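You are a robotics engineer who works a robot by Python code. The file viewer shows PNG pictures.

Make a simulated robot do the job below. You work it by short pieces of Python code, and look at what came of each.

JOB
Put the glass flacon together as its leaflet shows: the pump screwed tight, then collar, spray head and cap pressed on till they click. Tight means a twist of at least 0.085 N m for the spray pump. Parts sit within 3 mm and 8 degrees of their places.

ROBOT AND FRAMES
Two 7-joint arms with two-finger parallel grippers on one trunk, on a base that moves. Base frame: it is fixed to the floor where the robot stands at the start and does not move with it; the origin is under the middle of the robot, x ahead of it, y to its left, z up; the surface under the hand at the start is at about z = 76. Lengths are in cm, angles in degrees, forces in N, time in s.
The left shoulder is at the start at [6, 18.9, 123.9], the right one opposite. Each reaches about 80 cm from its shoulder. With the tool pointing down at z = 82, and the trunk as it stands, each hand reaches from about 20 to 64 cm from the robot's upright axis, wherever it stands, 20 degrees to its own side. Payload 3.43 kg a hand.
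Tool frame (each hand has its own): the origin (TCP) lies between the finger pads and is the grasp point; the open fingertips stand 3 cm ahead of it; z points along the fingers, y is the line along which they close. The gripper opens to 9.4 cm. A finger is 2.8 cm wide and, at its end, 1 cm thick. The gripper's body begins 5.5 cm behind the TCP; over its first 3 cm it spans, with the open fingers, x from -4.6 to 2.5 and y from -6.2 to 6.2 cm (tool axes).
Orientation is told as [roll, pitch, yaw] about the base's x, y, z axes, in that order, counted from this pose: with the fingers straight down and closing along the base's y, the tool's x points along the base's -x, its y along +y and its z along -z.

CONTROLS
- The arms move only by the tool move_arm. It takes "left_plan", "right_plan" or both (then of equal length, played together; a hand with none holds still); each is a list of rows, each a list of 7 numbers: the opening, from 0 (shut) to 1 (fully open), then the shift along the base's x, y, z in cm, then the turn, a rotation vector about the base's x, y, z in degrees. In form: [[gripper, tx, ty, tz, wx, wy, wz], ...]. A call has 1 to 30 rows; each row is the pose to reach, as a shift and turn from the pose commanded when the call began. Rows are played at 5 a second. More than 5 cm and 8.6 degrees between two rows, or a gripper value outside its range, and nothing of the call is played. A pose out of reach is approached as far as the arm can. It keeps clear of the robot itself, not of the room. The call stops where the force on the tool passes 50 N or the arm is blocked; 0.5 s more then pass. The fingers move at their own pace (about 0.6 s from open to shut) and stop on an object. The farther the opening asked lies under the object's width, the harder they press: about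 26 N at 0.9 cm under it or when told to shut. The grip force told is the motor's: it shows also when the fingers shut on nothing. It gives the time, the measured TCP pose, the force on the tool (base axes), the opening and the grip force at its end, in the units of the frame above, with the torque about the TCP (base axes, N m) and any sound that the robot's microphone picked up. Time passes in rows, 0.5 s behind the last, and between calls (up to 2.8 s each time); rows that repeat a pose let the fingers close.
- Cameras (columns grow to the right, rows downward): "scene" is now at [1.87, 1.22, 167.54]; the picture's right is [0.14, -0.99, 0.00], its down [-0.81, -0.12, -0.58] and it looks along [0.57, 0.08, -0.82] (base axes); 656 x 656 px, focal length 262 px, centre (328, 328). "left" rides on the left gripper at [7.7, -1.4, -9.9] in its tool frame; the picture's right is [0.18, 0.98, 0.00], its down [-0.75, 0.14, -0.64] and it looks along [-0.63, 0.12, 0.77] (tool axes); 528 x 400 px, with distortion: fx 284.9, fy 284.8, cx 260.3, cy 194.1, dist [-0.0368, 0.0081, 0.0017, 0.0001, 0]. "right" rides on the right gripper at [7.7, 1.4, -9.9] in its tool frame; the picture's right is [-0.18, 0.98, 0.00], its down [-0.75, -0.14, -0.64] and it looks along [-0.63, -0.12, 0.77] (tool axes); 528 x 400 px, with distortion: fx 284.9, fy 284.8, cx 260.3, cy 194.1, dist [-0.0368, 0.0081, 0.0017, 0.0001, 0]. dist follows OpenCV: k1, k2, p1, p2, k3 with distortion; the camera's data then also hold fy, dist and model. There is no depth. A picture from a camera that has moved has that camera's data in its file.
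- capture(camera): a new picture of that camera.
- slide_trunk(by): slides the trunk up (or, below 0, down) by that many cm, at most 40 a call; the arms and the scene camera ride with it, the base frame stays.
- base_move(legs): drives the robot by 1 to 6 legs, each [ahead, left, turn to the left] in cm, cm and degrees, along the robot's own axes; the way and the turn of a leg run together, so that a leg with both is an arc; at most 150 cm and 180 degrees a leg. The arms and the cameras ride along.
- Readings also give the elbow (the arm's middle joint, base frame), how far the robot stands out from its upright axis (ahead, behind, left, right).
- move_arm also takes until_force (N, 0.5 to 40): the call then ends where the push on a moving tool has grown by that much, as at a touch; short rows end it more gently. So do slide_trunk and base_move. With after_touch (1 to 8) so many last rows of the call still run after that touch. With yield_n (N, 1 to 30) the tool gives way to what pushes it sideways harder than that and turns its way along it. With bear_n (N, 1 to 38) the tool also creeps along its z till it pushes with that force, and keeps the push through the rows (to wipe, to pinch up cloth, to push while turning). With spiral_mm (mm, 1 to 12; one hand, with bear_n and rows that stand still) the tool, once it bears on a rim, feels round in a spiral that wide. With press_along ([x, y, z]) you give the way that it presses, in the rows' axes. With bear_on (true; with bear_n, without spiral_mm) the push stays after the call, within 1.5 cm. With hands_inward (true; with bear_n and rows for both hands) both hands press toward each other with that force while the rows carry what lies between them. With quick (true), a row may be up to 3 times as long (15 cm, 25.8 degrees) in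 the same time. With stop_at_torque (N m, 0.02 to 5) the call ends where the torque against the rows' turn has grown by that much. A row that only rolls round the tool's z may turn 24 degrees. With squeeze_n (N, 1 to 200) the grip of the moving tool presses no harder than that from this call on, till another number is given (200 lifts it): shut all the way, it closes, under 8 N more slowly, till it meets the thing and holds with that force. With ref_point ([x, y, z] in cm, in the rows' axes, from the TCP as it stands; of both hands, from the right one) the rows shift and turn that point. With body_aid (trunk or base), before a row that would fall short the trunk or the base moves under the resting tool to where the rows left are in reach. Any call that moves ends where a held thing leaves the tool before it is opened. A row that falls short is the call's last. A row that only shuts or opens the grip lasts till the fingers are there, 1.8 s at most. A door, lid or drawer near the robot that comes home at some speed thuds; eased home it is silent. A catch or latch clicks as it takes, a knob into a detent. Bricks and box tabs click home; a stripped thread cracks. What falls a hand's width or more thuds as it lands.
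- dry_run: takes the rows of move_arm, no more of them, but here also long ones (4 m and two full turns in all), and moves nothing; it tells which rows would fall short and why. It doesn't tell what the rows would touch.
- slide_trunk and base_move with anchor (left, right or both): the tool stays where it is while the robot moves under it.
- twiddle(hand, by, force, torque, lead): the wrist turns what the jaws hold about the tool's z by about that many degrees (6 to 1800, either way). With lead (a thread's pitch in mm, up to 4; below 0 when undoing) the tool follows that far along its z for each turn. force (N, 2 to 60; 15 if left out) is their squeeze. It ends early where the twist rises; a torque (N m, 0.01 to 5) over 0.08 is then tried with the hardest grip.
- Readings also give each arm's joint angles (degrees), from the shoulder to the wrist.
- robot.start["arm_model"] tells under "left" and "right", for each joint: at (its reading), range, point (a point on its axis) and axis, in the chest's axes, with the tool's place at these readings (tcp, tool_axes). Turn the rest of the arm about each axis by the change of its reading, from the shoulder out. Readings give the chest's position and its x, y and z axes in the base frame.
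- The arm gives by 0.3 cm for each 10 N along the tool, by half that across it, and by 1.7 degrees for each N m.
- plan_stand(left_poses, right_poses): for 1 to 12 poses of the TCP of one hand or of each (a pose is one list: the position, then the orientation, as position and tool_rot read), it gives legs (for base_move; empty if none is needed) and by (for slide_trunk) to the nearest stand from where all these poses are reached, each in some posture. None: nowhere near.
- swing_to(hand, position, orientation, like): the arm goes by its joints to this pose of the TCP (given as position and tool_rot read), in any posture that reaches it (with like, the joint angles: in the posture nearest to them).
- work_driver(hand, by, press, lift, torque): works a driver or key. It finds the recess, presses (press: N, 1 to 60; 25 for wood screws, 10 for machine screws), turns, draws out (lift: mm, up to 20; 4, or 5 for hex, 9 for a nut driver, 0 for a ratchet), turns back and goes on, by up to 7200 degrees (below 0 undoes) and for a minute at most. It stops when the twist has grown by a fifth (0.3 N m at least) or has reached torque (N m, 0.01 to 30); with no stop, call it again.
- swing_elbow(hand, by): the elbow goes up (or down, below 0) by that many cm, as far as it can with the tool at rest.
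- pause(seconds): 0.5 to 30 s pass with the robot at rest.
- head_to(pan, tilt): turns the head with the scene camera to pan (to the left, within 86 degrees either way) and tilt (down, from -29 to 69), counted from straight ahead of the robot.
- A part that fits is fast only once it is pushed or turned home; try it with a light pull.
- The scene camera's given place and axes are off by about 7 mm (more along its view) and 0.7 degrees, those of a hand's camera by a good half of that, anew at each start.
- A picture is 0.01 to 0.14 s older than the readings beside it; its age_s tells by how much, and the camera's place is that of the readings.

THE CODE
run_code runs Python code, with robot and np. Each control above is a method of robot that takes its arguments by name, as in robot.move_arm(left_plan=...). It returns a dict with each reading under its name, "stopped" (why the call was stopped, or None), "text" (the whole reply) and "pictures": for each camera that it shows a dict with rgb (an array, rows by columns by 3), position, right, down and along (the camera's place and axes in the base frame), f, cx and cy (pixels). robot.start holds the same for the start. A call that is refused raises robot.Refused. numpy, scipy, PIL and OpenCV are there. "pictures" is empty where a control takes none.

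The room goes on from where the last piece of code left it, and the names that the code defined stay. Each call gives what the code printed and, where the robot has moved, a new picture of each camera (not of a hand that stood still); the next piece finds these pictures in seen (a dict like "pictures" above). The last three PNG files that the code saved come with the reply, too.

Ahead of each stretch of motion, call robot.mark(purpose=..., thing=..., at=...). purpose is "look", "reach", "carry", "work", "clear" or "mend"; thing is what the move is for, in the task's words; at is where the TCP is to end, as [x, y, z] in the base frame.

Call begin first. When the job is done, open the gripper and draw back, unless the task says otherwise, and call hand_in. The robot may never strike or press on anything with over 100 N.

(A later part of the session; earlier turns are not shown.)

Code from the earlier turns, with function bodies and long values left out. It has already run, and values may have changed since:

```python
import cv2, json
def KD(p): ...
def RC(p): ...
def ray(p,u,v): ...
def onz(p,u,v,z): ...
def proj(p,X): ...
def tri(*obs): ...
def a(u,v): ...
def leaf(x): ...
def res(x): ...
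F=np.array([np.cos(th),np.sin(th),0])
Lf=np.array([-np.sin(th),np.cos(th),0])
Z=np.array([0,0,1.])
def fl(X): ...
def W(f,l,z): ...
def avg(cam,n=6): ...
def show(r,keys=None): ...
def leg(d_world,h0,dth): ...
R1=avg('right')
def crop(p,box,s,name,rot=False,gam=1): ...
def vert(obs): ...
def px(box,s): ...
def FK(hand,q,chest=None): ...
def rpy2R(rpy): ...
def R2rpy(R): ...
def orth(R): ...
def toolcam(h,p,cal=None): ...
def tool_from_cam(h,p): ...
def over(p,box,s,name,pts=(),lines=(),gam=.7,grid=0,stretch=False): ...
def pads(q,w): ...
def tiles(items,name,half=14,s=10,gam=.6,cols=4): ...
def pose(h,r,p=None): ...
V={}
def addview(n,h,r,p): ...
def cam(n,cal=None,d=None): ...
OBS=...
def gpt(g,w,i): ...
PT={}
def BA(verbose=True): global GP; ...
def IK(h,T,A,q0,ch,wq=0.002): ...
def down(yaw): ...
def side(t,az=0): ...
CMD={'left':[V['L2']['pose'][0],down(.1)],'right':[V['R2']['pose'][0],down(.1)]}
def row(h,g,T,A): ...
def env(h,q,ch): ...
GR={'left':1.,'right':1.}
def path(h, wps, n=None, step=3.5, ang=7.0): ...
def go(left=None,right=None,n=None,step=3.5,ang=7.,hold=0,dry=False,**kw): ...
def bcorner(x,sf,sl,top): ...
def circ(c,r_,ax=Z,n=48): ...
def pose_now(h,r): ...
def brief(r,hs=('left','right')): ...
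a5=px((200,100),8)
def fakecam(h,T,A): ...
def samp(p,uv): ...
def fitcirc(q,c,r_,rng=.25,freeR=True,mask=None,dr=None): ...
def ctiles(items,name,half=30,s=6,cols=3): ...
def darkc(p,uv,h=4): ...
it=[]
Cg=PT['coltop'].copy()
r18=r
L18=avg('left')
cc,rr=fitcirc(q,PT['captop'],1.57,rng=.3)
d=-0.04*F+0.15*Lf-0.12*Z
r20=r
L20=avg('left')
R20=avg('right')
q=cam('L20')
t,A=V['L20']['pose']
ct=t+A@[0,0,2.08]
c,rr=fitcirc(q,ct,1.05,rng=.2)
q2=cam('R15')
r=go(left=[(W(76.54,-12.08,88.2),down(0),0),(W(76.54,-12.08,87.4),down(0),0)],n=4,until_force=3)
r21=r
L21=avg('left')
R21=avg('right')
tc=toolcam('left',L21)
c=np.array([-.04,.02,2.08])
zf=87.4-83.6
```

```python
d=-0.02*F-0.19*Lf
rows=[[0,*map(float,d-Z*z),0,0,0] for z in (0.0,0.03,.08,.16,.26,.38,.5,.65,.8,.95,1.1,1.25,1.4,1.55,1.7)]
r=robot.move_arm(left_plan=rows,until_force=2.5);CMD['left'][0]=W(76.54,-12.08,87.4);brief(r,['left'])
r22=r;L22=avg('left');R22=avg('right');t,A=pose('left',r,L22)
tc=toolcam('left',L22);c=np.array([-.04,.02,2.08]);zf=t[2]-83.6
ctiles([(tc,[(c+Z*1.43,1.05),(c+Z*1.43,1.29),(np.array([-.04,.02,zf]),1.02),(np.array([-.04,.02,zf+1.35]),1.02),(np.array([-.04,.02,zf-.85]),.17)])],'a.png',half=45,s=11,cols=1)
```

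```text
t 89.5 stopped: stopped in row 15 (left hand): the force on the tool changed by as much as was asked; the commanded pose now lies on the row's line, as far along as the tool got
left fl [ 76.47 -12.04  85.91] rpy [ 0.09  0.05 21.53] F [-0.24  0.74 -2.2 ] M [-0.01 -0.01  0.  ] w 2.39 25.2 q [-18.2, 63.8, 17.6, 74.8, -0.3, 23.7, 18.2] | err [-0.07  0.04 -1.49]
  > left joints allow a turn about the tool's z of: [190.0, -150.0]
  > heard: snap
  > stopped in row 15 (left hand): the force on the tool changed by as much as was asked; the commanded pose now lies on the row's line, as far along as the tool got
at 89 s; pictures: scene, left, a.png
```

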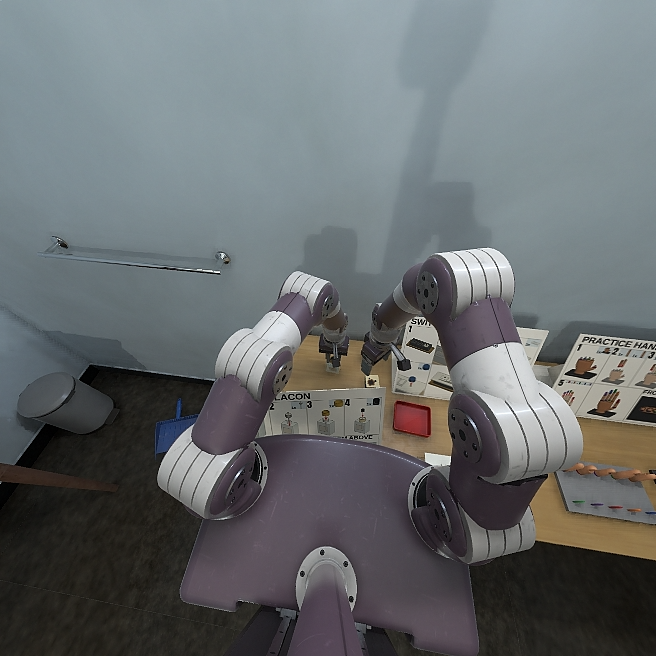

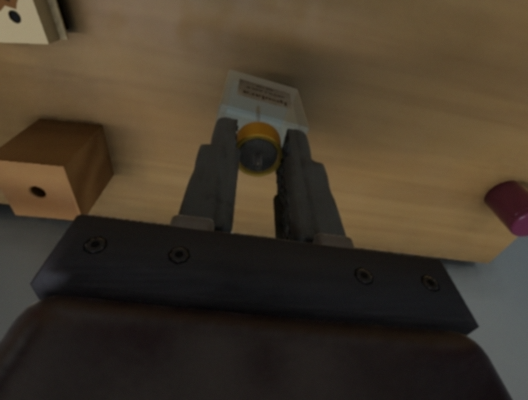

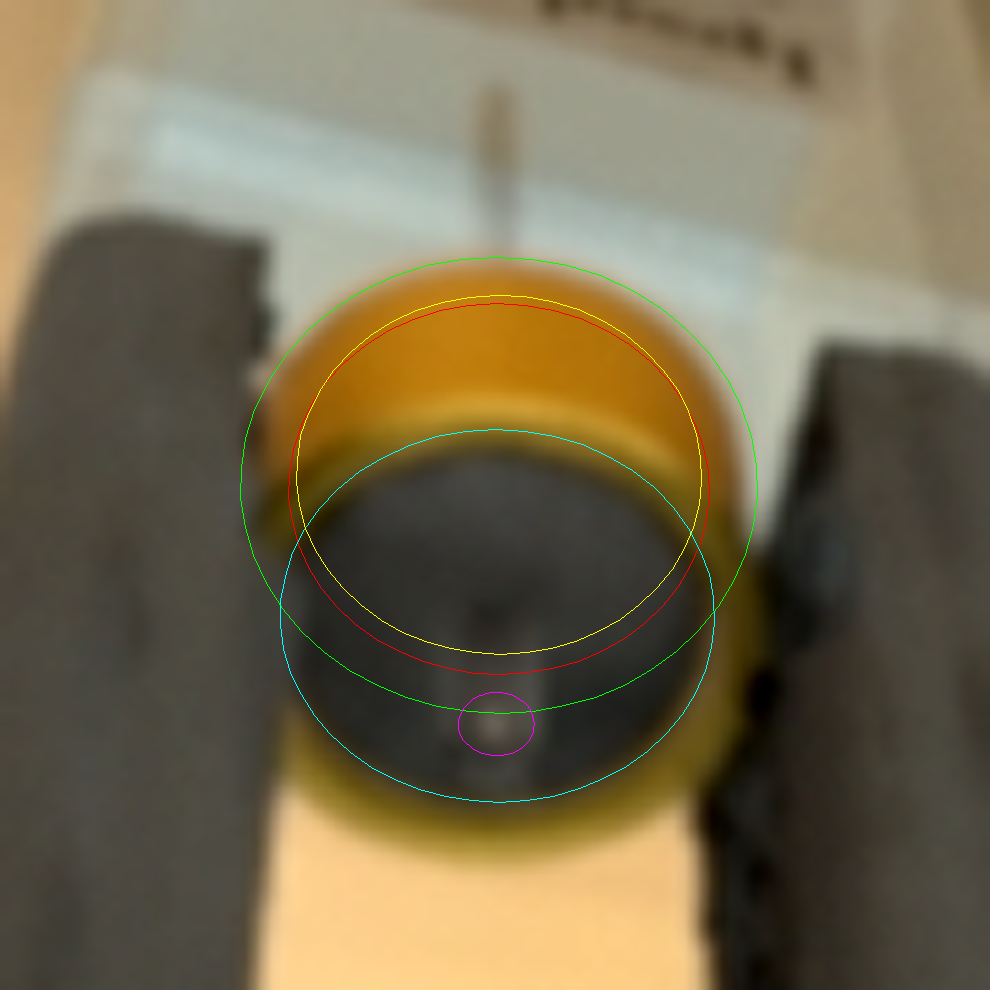

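```python
robot.mark(purpose='work',thing='collar',at=list(map(float,W(76.54,-12.08,85.7))))
rows=[[0,0,0,-float(z),0,0,0] for z in np.arange(.1,.81,.1)]
r=robot.move_arm(left_plan=rows,until_force=14);brief(r,['left'])
r23=r;L23=avg('left');t,A=pose('left',r,L23)
tc=toolcam('left',L23);zf=t[2]-83.6
ctiles([(tc,[(c+Z*1.43,1.05),(c+Z*1.43,1.29),(np.array([-.04,.02,zf]),1.02),(np.array([-.04,.02,zf-.85]),.17)])],'a.png',half=45,s=11,cols=1)
```

```text
t 91.6 stopped: stopped in row 8 (left hand): the force on the tool changed by as much as was asked; the commanded pose now lies on the row's line, as far along as the tool got
left fl [ 76.53 -12.08  85.88] rpy [ 0.09 -0.04 21.53] F [-0.63  1.11 -1.4 ] M [ 0.06 -0.02  0.01] w 2.39 25.5 q [-18.2, 63.9, 17.7, 74.6, -0.3, 23.7, 18.2] | err [-0.01  0.   -1.52]
  > left joints allow a turn about the tool's z of: [190.0, -150.0]
  > stopped in row 8 (left hand): the force on the tool changed by as much as was asked; the commanded pose now lies on the row's line, as far along as the tool got
at 92 s; pictures: scene, a.png
```

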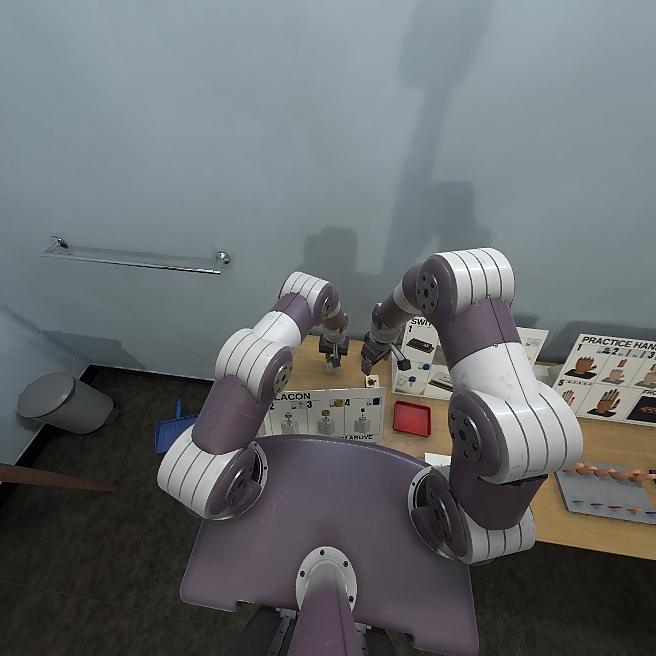

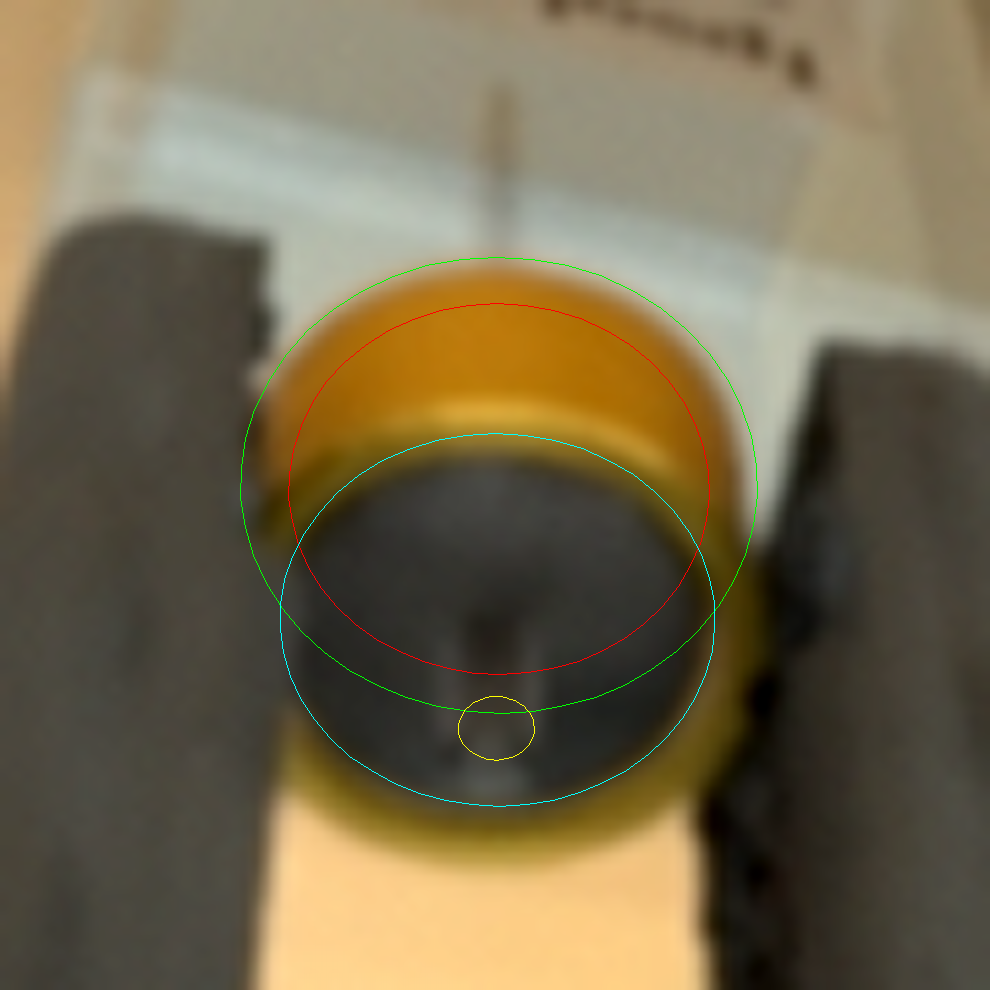

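```python
def shift(p1,p2,box):
    g1,g2=[cv2.cvtColor(p['rgb'],cv2.COLOR_RGB2GRAY).astype(np.float32) for p in(p1,p2)]
    T_=g1[box[1]:box[3],box[0]:box[2]];m=12;S_=g2[box[1]-m:box[3]+m,box[0]-m:box[2]+m]
    R_=cv2.matchTemplate(S_,T_,cv2.TM_CCOEFF_NORMED);y,x=np.unravel_index(R_.argmax(),R_.shape)
    f=lambda a,b,c:(a-c)/(2*(a-2*b+c))
    try: return np.array([x-m+f(*R_[y,x-1:x+2]),y-m+f(*R_[y-1:y+2,x]),R_.max()])
    except Exception: return np.array([x-m,y-m,R_.max()])
r=robot.move_arm(left_plan=[[0,0,0,z,0,0,0] for z in (.2,.4)]);brief(r,['left'])
L24=avg('left');print('label',shift(L23,L24,(236,78,292,108)),'block',shift(L23,L24,(24,150,100,205)))
r=robot.move_arm(left_plan=[[0,0,0,z,0,0,0] for z in (-.2,-.38,-.5)]);brief(r,['left'])
```

```text
t 92.7 stopped: None
left fl [ 76.38 -12.08  86.11] rpy [ 0.1   0.06 21.52] F [-0.07  0.35 -1.3 ] M [-0.01  0.    0.02] w 2.39 25.4 q [-18.2, 63.2, 17.9, 75.3, -0.3, 23.6, 18.2] | err [-0.16 -0.   -1.29]
  > left joints allow a turn about the tool's z of: [190.0, -150.0]
label [ 0.14 -0.1   0.98] block [ 2.52 -0.71  0.99]
t 93.6 stopped: None
left fl [ 76.44 -11.98  85.77] rpy [ 0.01 -0.05 21.48] F [-1.07 -1.62  3.6 ] M [-0.05  0.01  0.05] w 2.39 25.2 q [-18.1, 63.9, 17.8, 74.7, -0.1, 23.5, 17.8] | err [-0.1   0.1  -1.63]
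  > left joints allow a turn about the tool's z of: [190.0, -150.0]
at 94 s; pictures: scene
```

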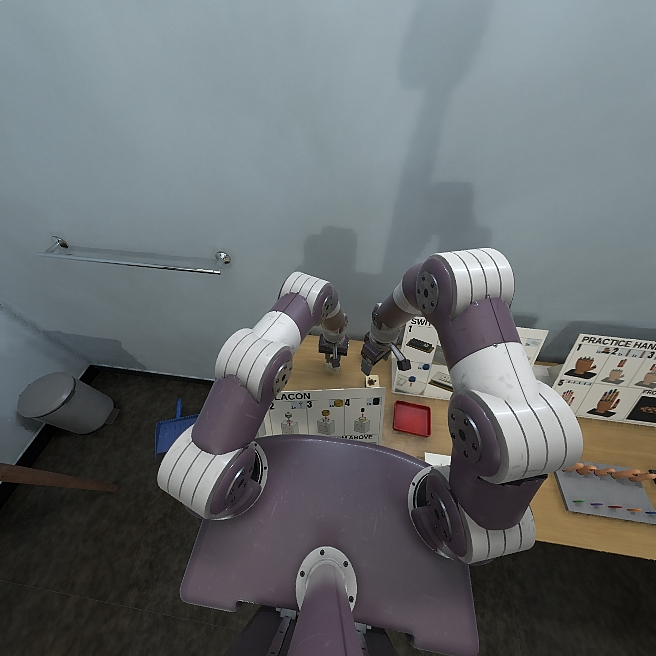

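```python
robot.mark(purpose='clear',thing='collar',at=list(map(float,W(72,0,111))))
r=robot.move_arm(left_plan=[[.29,0,0,0.05,0,0,0],[.42,0,0,0.1,0,0,0]]);GR['left']=.42
CMD['left'][0]=W(76.5,-12.06,85.8);print(r['left_gripper_width'])
r25=r;L25=avg('left');addview('L25','left',r25,L25)
args=dict(left=[(W(76.5,-12.06,91),down(0),.45),(W(73,2,111),down(0),.5)],right=[(W(68.5,-27.5,108.5),down(30),.6),(W(63,-38,110),down(0),.4)],step=3.2)
go(dry=True,**args);r=go(**args)
r26=r;L26=avg('left');addview('L26','left',r26,L26)
ch=dict(r);ch['chest position']=np.array(r['chest position'])-18*F
print(IK('right',W(37.5,-42.3,79.5),down(0),[15,70,40,110,0,-40,-15],ch))
assert r['stopped'] is None
robot.mark(purpose='reach',thing='spray head',at=list(map(float,W(37.5,-42.3,79.5))))
r=robot.base_move(legs=[[-18,0,0]])
for h in CMD: CMD[h]=list(pose_now(h,r))
brief(r);print(r['robot x, y, heading'])
```

```text
3.95
every row is in reach
t 97.8 stopped: None
left fl [ 72.64   2.28 111.16] rpy [-0.05 -0.03 21.98] F [-0.04 -0.09  0.  ] M [0.03 0.03 0.  ] w 4.55 0.1 q [0.7, 21.7, 14.3, 102.0, 0.1, 41.9, -0.6] | err [-0.36  0.28  0.16]
right fl [ 62.94 -38.   110.17] rpy [-0.38 -0.33 21.92] F [0.2  0.24 0.9 ] M [-0.01  0.03  0.02] w 3.72 0.1 q [3.8, 0.5, 30.5, 116.4, -0.6, 32.2, -3.3] | err [-0.06  0.    0.17]
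  > left joints allow a turn about the tool's z of: [170.0, -170.0]
  > right joints allow a turn about the tool's z of: [170.0, -160.0]
(array([ 16.32,  59.35,  38.24, 103.31,   0.07, -20.91, -16.28]), np.float64(0.0005884429170477479))
t 99.9 stopped: None
left fl [ 54.73   2.19 111.12] rpy [ 0.    0.01 22.01] F [0.13 0.59 0.6 ] M [-0.01 -0.01  0.03] w 4.55 0.1 q [0.6, 21.8, 14.3, 102.0, 0.0, 41.9, -0.5] | err [0. 0. 0.]
right fl [ 45.01 -38.02 110.13] rpy [-0.36 -0.08 22.03] F [-0.69  0.17  0.  ] M [-0.02  0.02 -0.03] w 3.72 0.0 q [3.8, 0.7, 30.4, 116.3, -0.7, 32.5, -3.3] | err [0. 0. 0.]
[15.64, -12.33, 21.8]
at 100 s; pictures: scene, right, left
```

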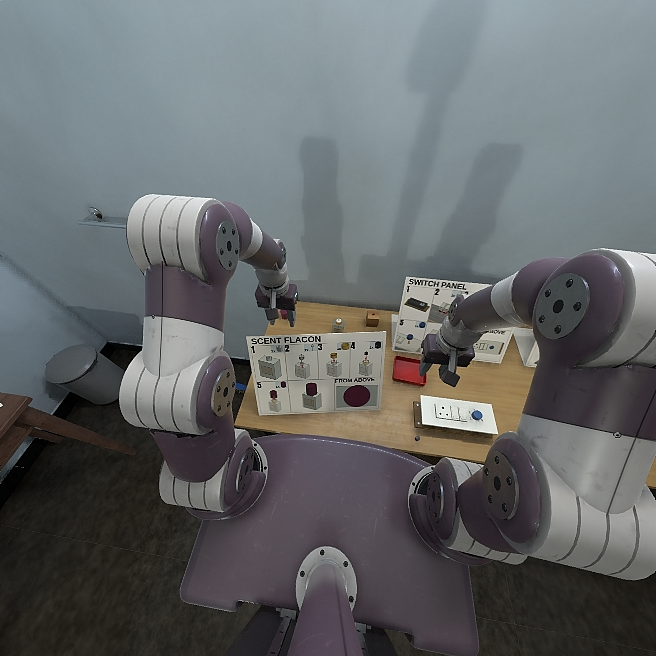

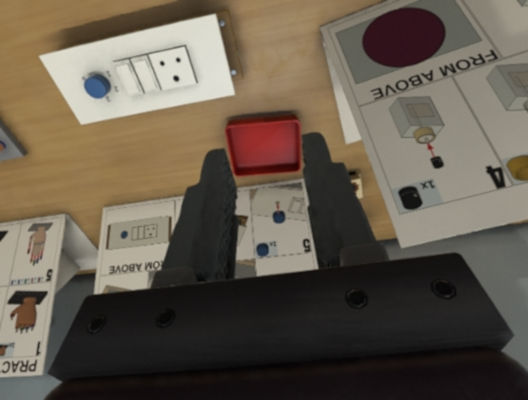

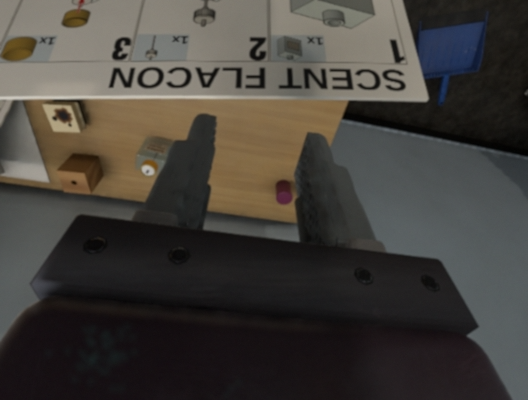

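```python
r27=r;R27=avg('right');addview('R27','right',r27,R27)
q=fakecam('right',*tool_from_cam('right',R1));H0=onz(q,145.5,37,77.2);print(fl(H0))
print('panel corner',fl(tri((q,141,68),(cam('R27'),216,13))[0]))
crop(R27,(370,80,470,225),7,'b.png',True,.7)
args=dict(right=[(W(37.5,-41.5,97),down(0),.36),(np.r_[H0[:2],86.5]-.6*F,down(0),.32)],step=3.)
go(dry=True,**args);r=go(**args)
r28=r;R28=avg('right');addview('R28','right',r28,R28)
q=cam('R28');ctiles([(q,[(H0+Z*.3,.02)])],'a.png',half=30,s=14,cols=1)
```

```text
[ 36.98 -42.29  77.2 ]
panel corner [ 40.17 -42.71  81.99]
every row is in reach
t 102.4 stopped: None
right fl [ 36.38 -42.27  86.51] rpy [ 0.03 -0.13 21.58] F [ 0.8  -0.43  0.2 ] M [-0.04 -0.01 -0.01] w 3.14 0.1 q [17.4, 11.8, 84.4, 86.2, -1.7, -2.6, -15.4] | err [0.01 0.02 0.01]
  > right joints allow a turn about the tool's z of: [350.0, -320.0]
at 102 s; pictures: scene, right, b.png, a.png
```

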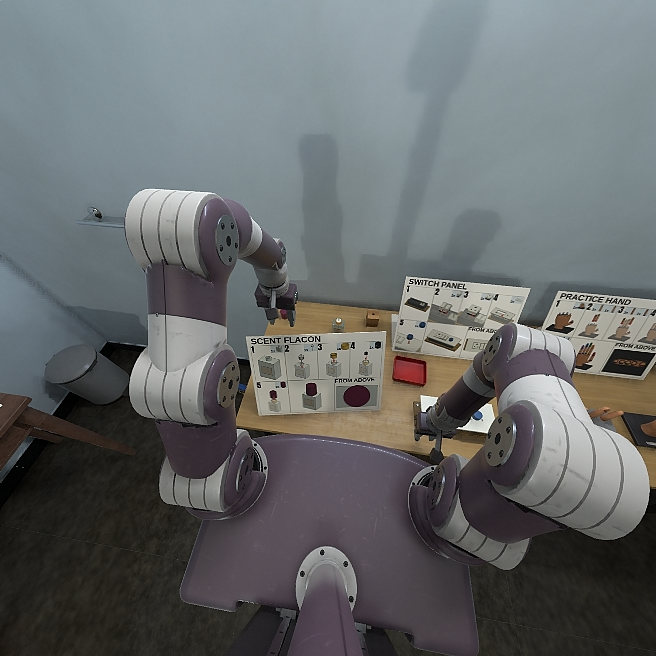

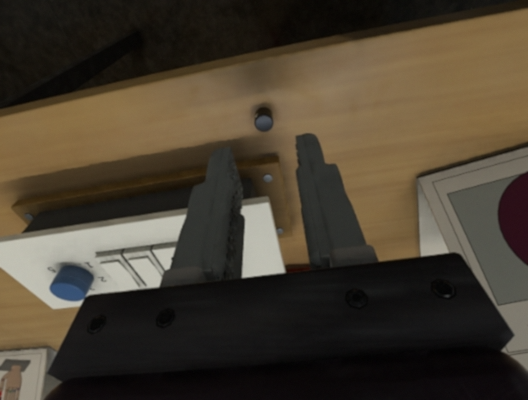

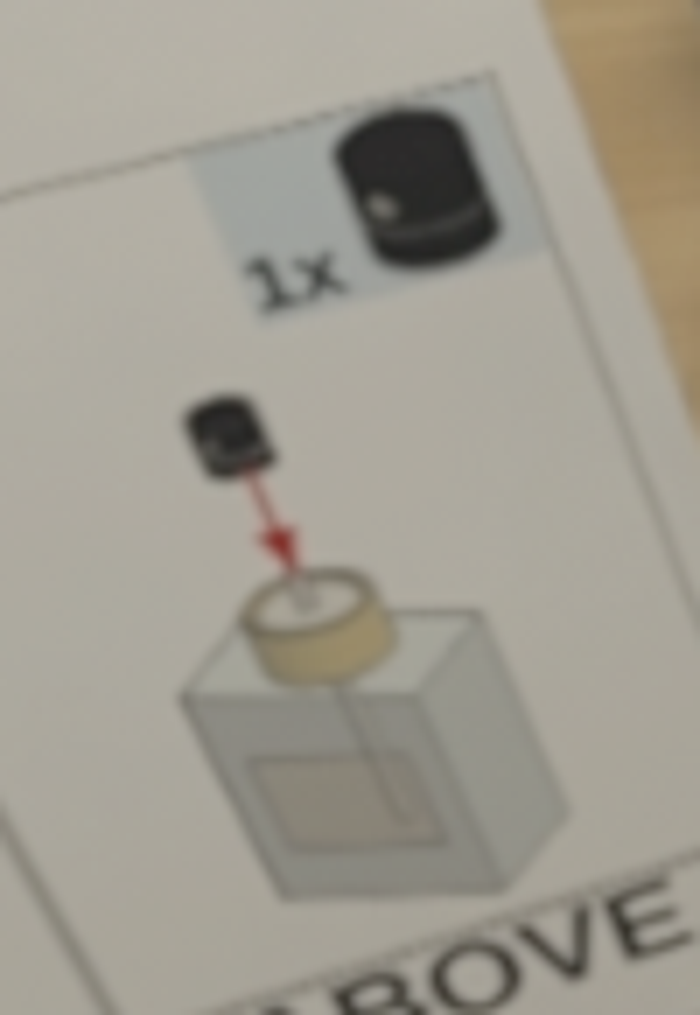

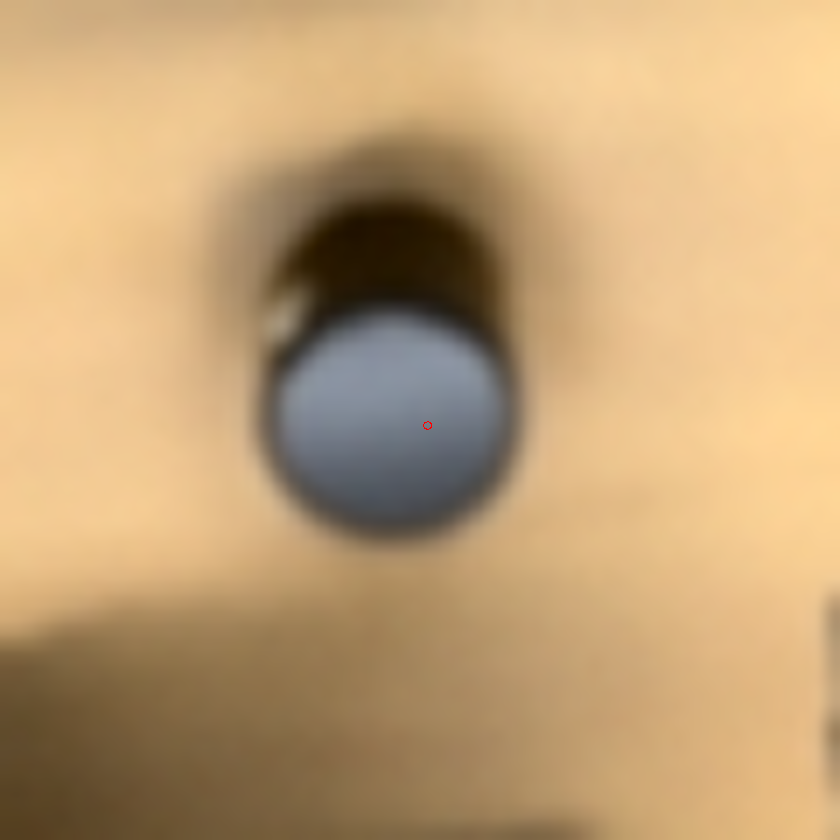

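```python
u0,v0=np.round(proj(q,H0+Z*.3)[0]).astype(int);a28=px((u0-30,v0-30),14)
for zt in (77.4,77.6,77.8):
    c=onz(q,*a28(390,417),zt);rr=np.linalg.norm(onz(q,*a28(522,412),zt)-c);print(zt,fl(c),rr,(proj(q,circ(np.r_[c[:2],76.13],rr))[:,1].min()+.5-(v0-30))*14)
Ht=onz(q,*a28(390,417),77.65)
def nozzle(q,uv,c,rr):
    o,d=ray(q,*uv);a_=d[:2]@d[:2];b_=2*d[:2]@(o-c)[:2];c_=(o-c)[:2]@(o-c)[:2]-rr*rr;s=(-b_-np.sqrt(b_*b_-4*a_*c_))/(2*a_);return o+s*d-c
v=fl(nozzle(q,a28(285,318),Ht,.67));print('nozzle',v,np.degrees(np.arctan2(v[1],v[0]))%360)
r=go(right=[(np.r_[Ht[:2],83.],down(0),.28),(np.r_[Ht[:2],79.65],down(0),.25)],step=1.3,until_force=5)
r29=r;R29=avg('right');addview('R29','right',r29,R29)
q=cam('R29');ctiles([(q,[(Ht,.66),(np.r_[Ht[:2],76.13],.66)])],'a.png',half=36,s=13,cols=1);print(np.round(proj(q,Ht)[0]))
```

```text
77.4 [ 36.94 -42.47  77.4 ] 0.6665985782693348 190.67733973848243
77.6 [ 36.85 -42.46  77.6 ] 0.6594664586726661 174.34913877070775
77.8 [ 36.75 -42.44  77.8 ] 0.6523343390759992 157.93634146145
nozzle [-0.51 -0.43 -0.23] 220.11704363738062
t 105.6 stopped: None
right fl [ 36.88 -42.33  79.7 ] rpy [ 0.12  0.18 21.58] F [ 0.91 -0.69  0.3 ] M [ 0.05 -0.01  0.  ] w 2.23 0.1 q [17.0, 32.5, 82.2, 72.4, -0.4, -7.0, -16.3] | err [0.06 0.12 0.05]
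  > right joints allow a turn about the tool's z of: [210.0, -180.0]
[265. 173.]
at 106 s; pictures: scene, right, a.png
```

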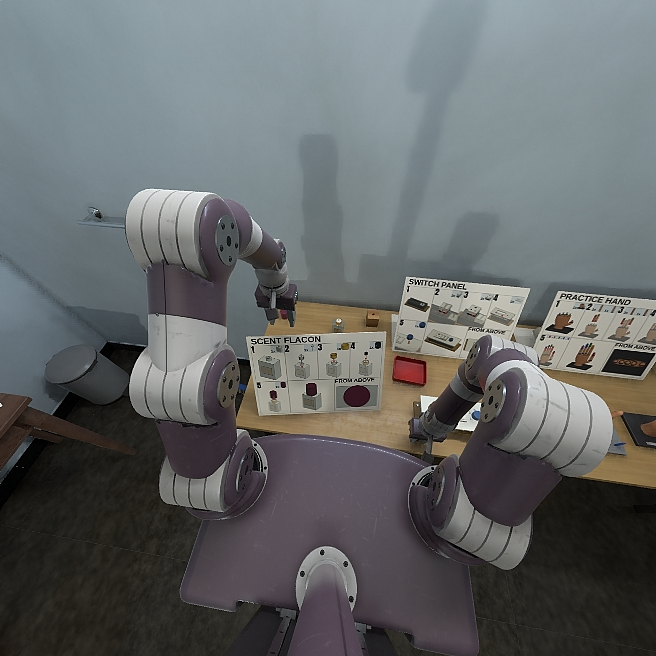

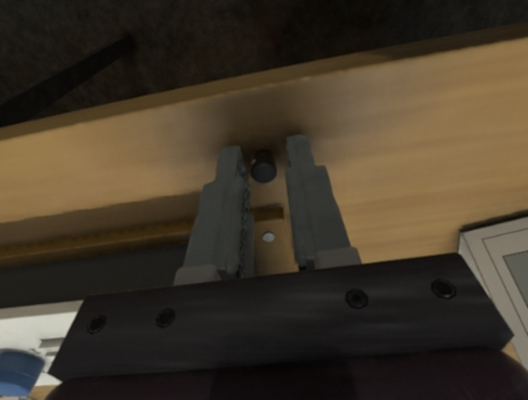

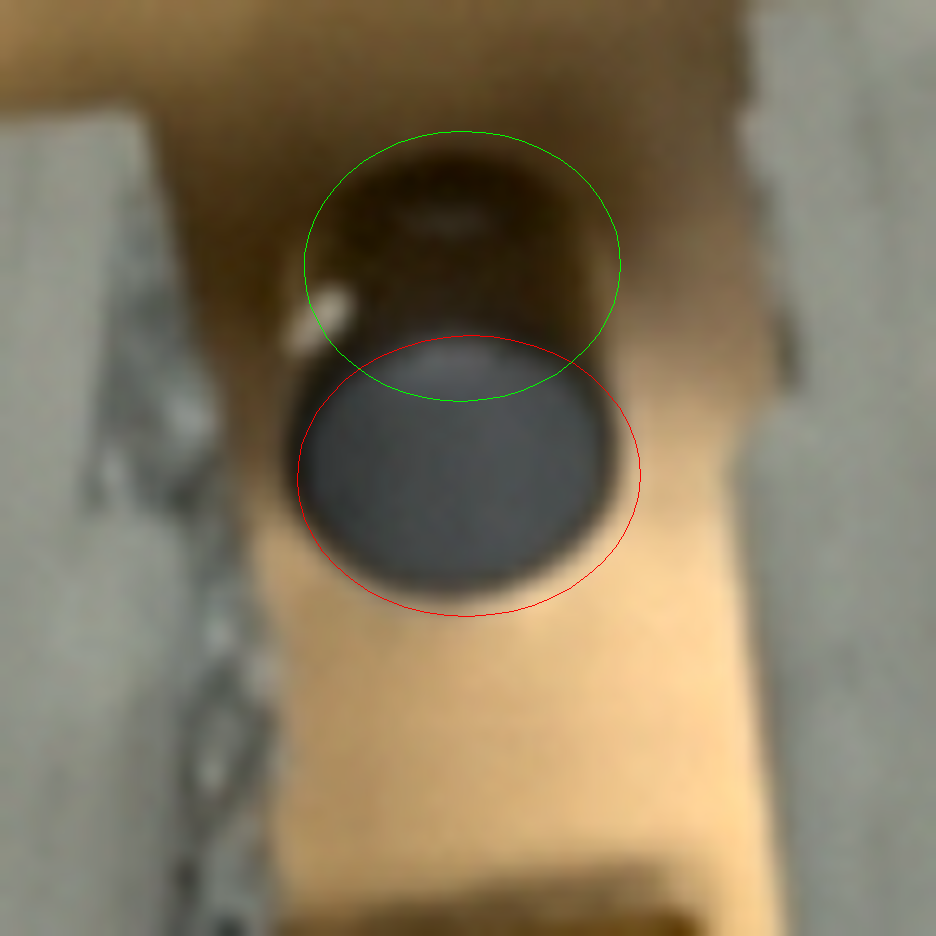

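```python
a29=px((265-36,173-36),13)
print(fl(tri((cam('R28'),*a28(390,417)),(q,*a29(452,460)))[0]))
for zt in (77.3,77.4,77.5):
    c=onz(q,*a29(452,460),zt);rr=np.linalg.norm(onz(q,*a29(620,455),zt)-c);print(zt,fl(c),rr,(proj(q,circ(np.r_[c[:2],76.13],rr))[:,1].min()+.5-(173-36))*13)
Ht=onz(q,*a29(452,460),77.38)
v=fl(nozzle(q,a29(320,320),Ht,.68));print('nozzle',v,np.degrees(np.arctan2(v[1],v[0]))%360)
t,A=V['R29']['pose'];d=np.r_[(Ht-(t+A@[0,0,2.3]))[:2],79.5-t[2]];print(fl(d))
d=d*[.85,.85,1]
r=robot.move_arm(right_plan=[[g,*map(float,d),0,0,0] for g in (.25,.21,.17,.13,.05,0,0)]);GR['right']=0.
CMD['right'][0]=CMD['right'][0]+d;brief(r,['right'])
r30=r;R30=avg('right');addview('R30','right',r30,R30)
tc=toolcam('right',R30);ctiles([(tc,[(np.array([0,0,2.12]),.66),(np.array([0,0,3.37]),.66)])],'a.png',half=36,s=13,cols=1);print(np.round(proj(tc,[0,0,2.12])[0]))
```

```text
[ 37.02 -42.52  77.22]
77.3 [ 36.96 -42.54  77.3 ] 0.6635260599334685 162.49028688998249
77.4 [ 36.89 -42.53  77.4 ] 0.6580090067718881 148.75048491151625
77.5 [ 36.82 -42.52  77.5 ] 0.6524919536103061 134.9384169189427
nozzle [-0.53 -0.42 -0.32] 218.40895176484096
[ 0.03 -0.21 -0.2 ]
t 107.6 stopped: None
right fl [ 36.87 -42.51  79.54] rpy [-0.09 -0.1  21.6 ] F [-0.28  0.11 -0.8 ] M [-0.   -0.01 -0.01] w 1.23 23.6 q [17.4, 32.6, 82.7, 71.8, 0.4, -7.3, -17.5] | err [0.02 0.12 0.08]
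  > left_mean force: [0.16, -0.07, -0.05]
  > right_mean force: [0.08, 0.19, -0.1]
  > right joints allow a turn about the tool's z of: [210.0, -180.0]
[267. 173.]
at 108 s; pictures: scene, right, a.png
```

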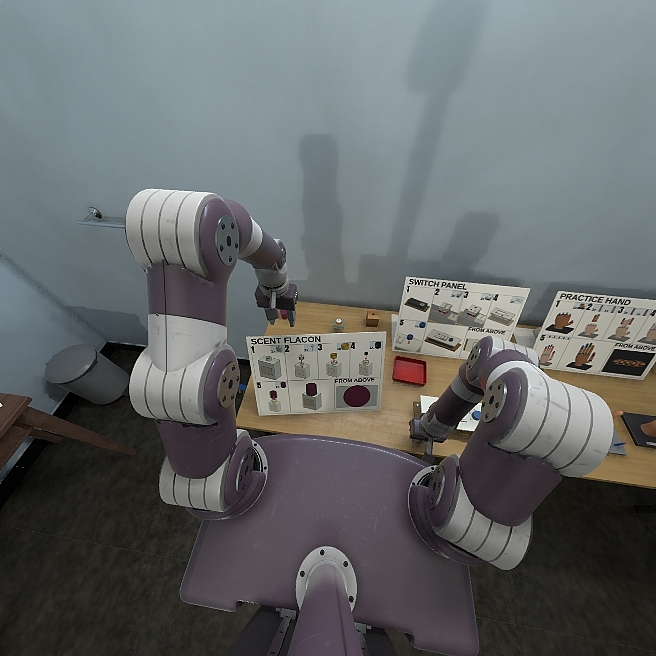

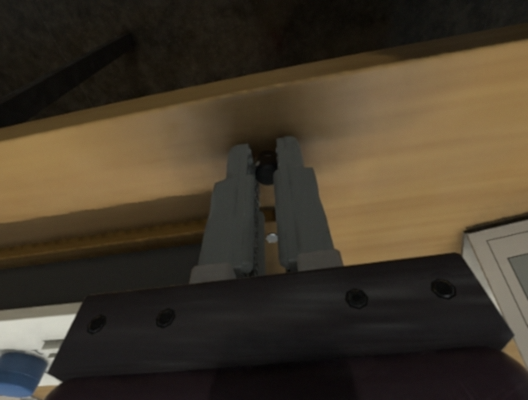

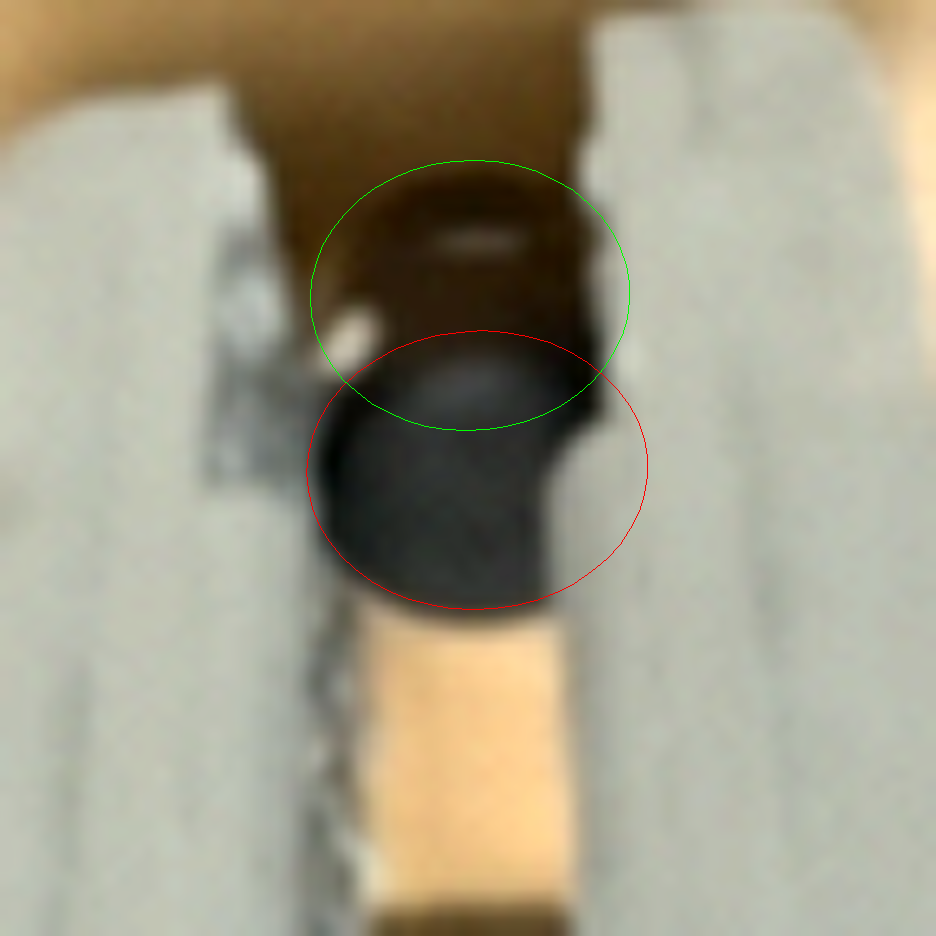

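```python
robot.mark(purpose='carry',thing='spray head',at=list(map(float,W(76.5,-12.08,87.3))))
t=CMD['right'][0]
args=dict(right=[(t+Z*8,down(0),0),(W(41,-38.5,101),down(0),0),(W(49,-29,110.5),down(-8),0)],step=3.2)
go(dry=True,**args);r=go(**args)
assert r['stopped'] is None and r['right_gripper_width']>1
r=robot.base_move(legs=[[18,0,0]])
for h in CMD: CMD[h]=list(pose_now(h,r))
brief(r);print(r['robot x, y, heading'])
r31=r;R31=avg('right');L31=avg('left');addview('R31','right',r31,R31);addview('L31','left',r31,L31)
items=[];PT['fer2']=PT['fertop'].copy();OBS['fer2']={}
for v in ('L25','L26','L31','R31'):
    q=cam(v);c,rr=fitcirc(q,PT['fer2'],1.02,rng=.35);print(v,fl(c),rr);items.append((q,[(c,rr)]));OBS['fer2'][v]=tuple(proj(q,c)[0])
ctiles(items,'a.png',half=32,s=7,cols=2)
over(L25,(200,55,330,190),8,'b.png',stretch=True,grid=10)
```

```text
every row is in reach
t 111.2 stopped: None
right fl [ 49.13 -29.13 110.59] rpy [-0.12  0.   13.84] F [ 0.85  0.52 -0.3 ] M [-0.02 -0.01 -0.01] w 1.23 24.0 q [-11.7, 2.0, 38.5, 99.2, -0.2, 40.3, 19.9] | err [ 0.13 -0.13  0.09]
  > right joints allow a turn about the tool's z of: [150.0, -190.0]
t 113.3 stopped: None
left fl [ 72.69   2.37 111.2 ] rpy [-0.01 -0.06 22.06] F [-0.72  0.07 -0.2 ] M [-0.01 -0.04 -0.01] w 4.55 0.0 q [0.7, 24.0, 9.4, 105.2, 0.0, 41.3, -0.5] | err [0. 0. 0.]
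right fl [ 67.15 -29.05 110.67] rpy [-0.14 -0.02 13.84] F [ 0.5  -0.09 -0.4 ] M [-0.01 -0.03 -0.01] w 1.23 23.5 q [-11.8, 1.9, 38.5, 99.3, -0.2, 40.3, 20.0] | err [0. 0. 0.]
[32.24, -5.47, 21.8]
L25 [ 76.6  -12.    83.59] 1.0835322296832224
L26 [ 76.34 -11.84  83.59] 1.086502623555026
L31 [ 76.37 -11.87  83.59] 1.0878731177062035
R31 [ 76.49 -12.    83.59] 1.0325713989083454
at 113 s; pictures: scene, right, left, a.png, b.png
```

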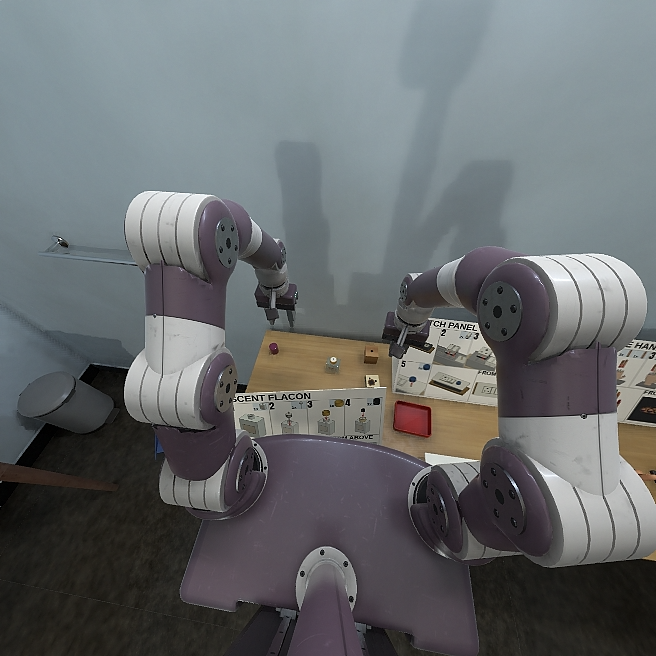

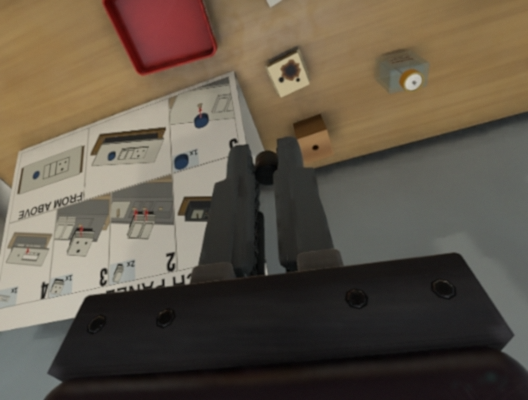

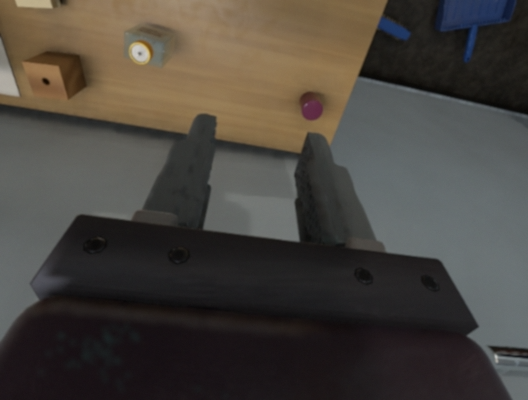

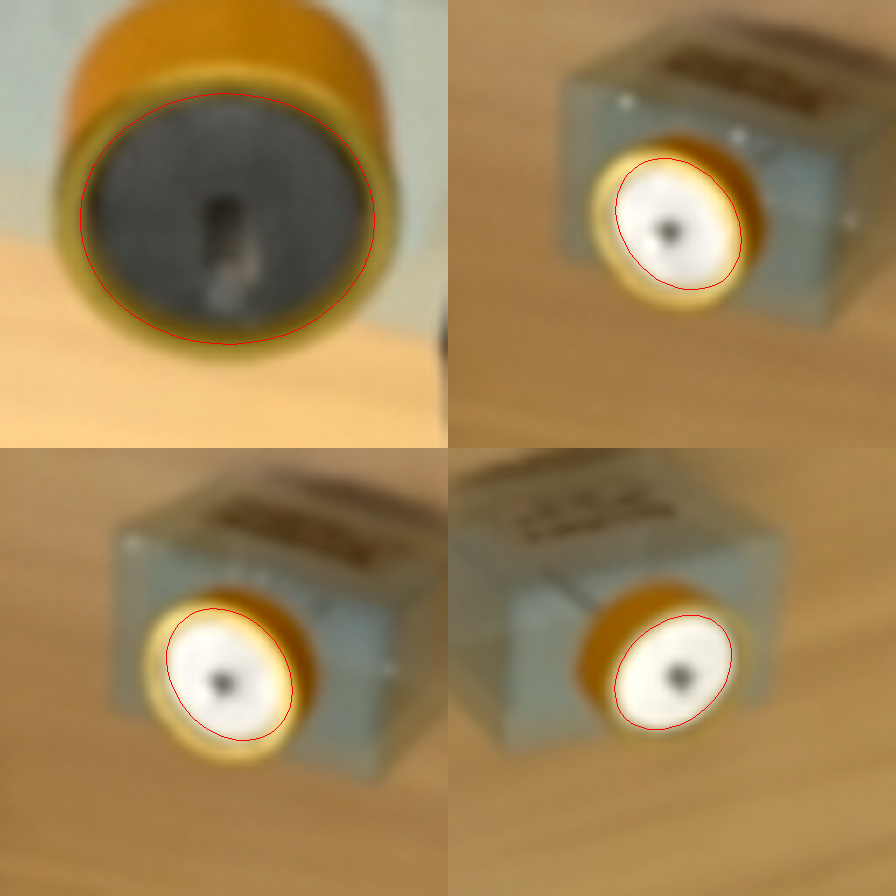

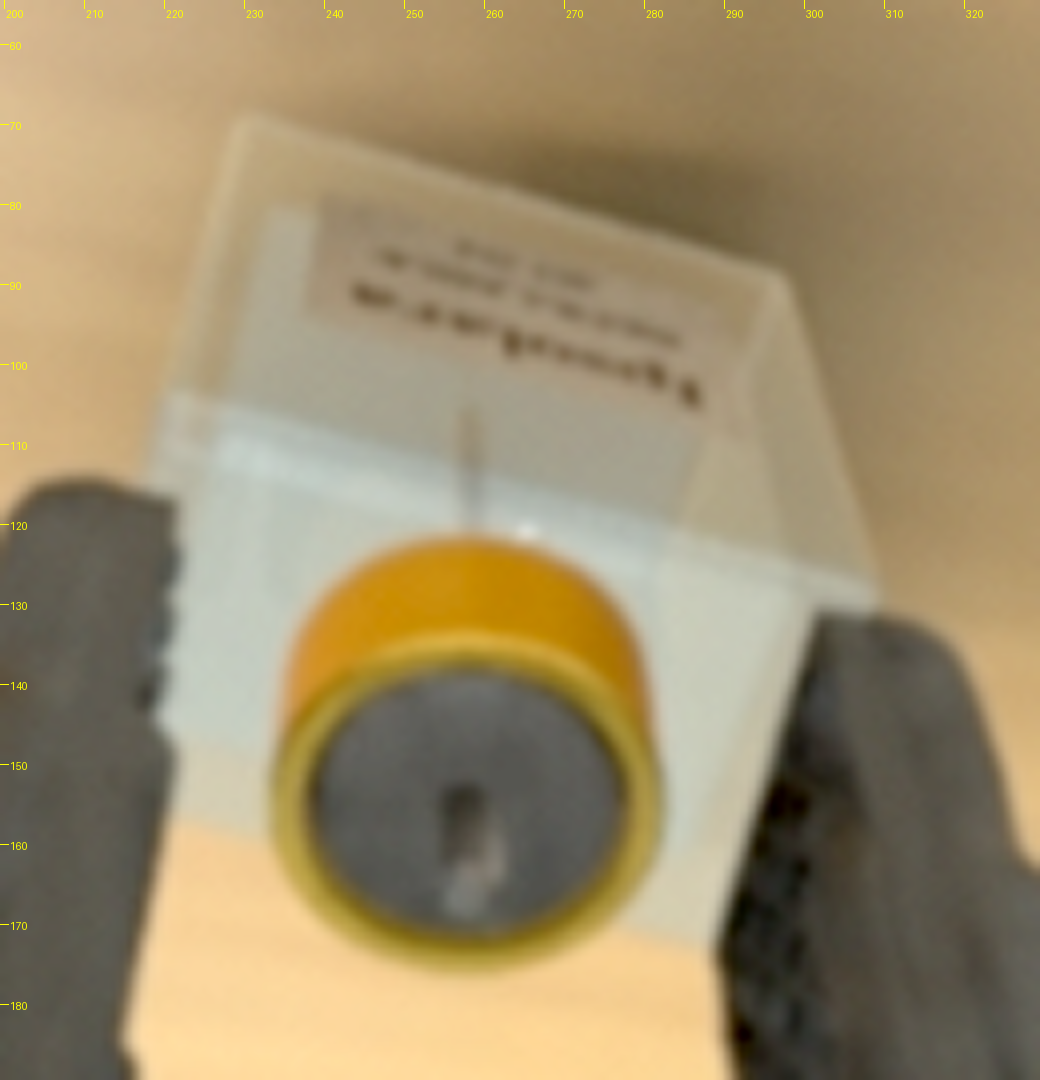

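```python
del OBS['fer2']
b25=px((200,55),8);q=cam('L25')
p1,p2=fl(onz(q,*b25(245,109),76.12)),fl(onz(q,*b25(780,269),76.12));byaw=-np.degrees(np.arctan2(p2[0]-p1[0],p2[1]-p1[1]));print(p1,p2,'label faces',180+byaw)
tc=toolcam('right',R31);a30=px((267-36,173-36),13);Hc=np.array([-.06,0,2.17])
v=nozzle(tc,a30(349,339),Hc,.68);na=np.degrees(np.arctan2(-v[1],v[0]));print('nozzle',v,na)
yawH=byaw-(na+38.4+40.1)/3;print(yawH)
ctiles([(tc,[(Hc,.66),(Hc+Z*1.2,.66)])],'b.png',half=30,s=13,cols=1)
Pb=W(76.55,-12.03,0)
args=dict(right=[(W(73,-21,105),down(yawH*.55),0),(Pb+W(-.5,-1.2,95),down(yawH),0),(Pb+Z*90,down(yawH),0)],left=[(W(79,10.5,98),down(0),.5),(W(80.9,12.15,88),down(0),.48)],step=3.)
go(dry=True,**args);r=go(**args)
r32=r;R32=avg('right');L32=avg('left');addview('R32','right',r32,R32);addview('L32','left',r32,L32)
q=cam('R32');tc=toolcam('right',R32)
over(R32,(225,100,310,195),11,'a.png',lines=[proj(q,circ(Pb+Z*83.6,1.02)),proj(q,circ(Pb+Z*84.45,.17)),proj(tc,circ(Hc,.66)),proj(tc,circ(Hc+Z*1.2,.66))],stretch=True,grid=10)
```

```text
[ 74.69 -14.28  76.12] [75.18 -9.51 76.12] label faces 174.16913406551436
nozzle [ 0.54 -0.41  0.3 ] 37.39229219068841
-44.46162999804845
every row is in reach
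t 117.1 stopped: None
left fl [81.   12.05 88.  ] rpy [-0.19  0.14 21.52] F [-0.06  0.13  0.2 ] M [0.01 0.01 0.02] w 4.55 0.1 q [12.1, 67.0, 11.3, 70.1, 0.2, 31.7, -12.7] | err [ 0.1 -0.1  0. ]
right fl [ 76.76 -11.8   90.  ] rpy [  0.07   0.04 -22.64] F [-0.06  0.13  0.1 ] M [ 0.02 -0.01 -0.01] w 1.23 23.6 q [-29.3, 57.1, 30.1, 54.8, 0.1, 37.9, 73.8] | err [0.21 0.23 0.  ]
  > left joints allow a turn about the tool's z of: [160.0, -180.0]
  > right joints allow a turn about the tool's z of: [90.0, -240.0]
at 117 s; pictures: scene, right, left, b.png, a.png
```

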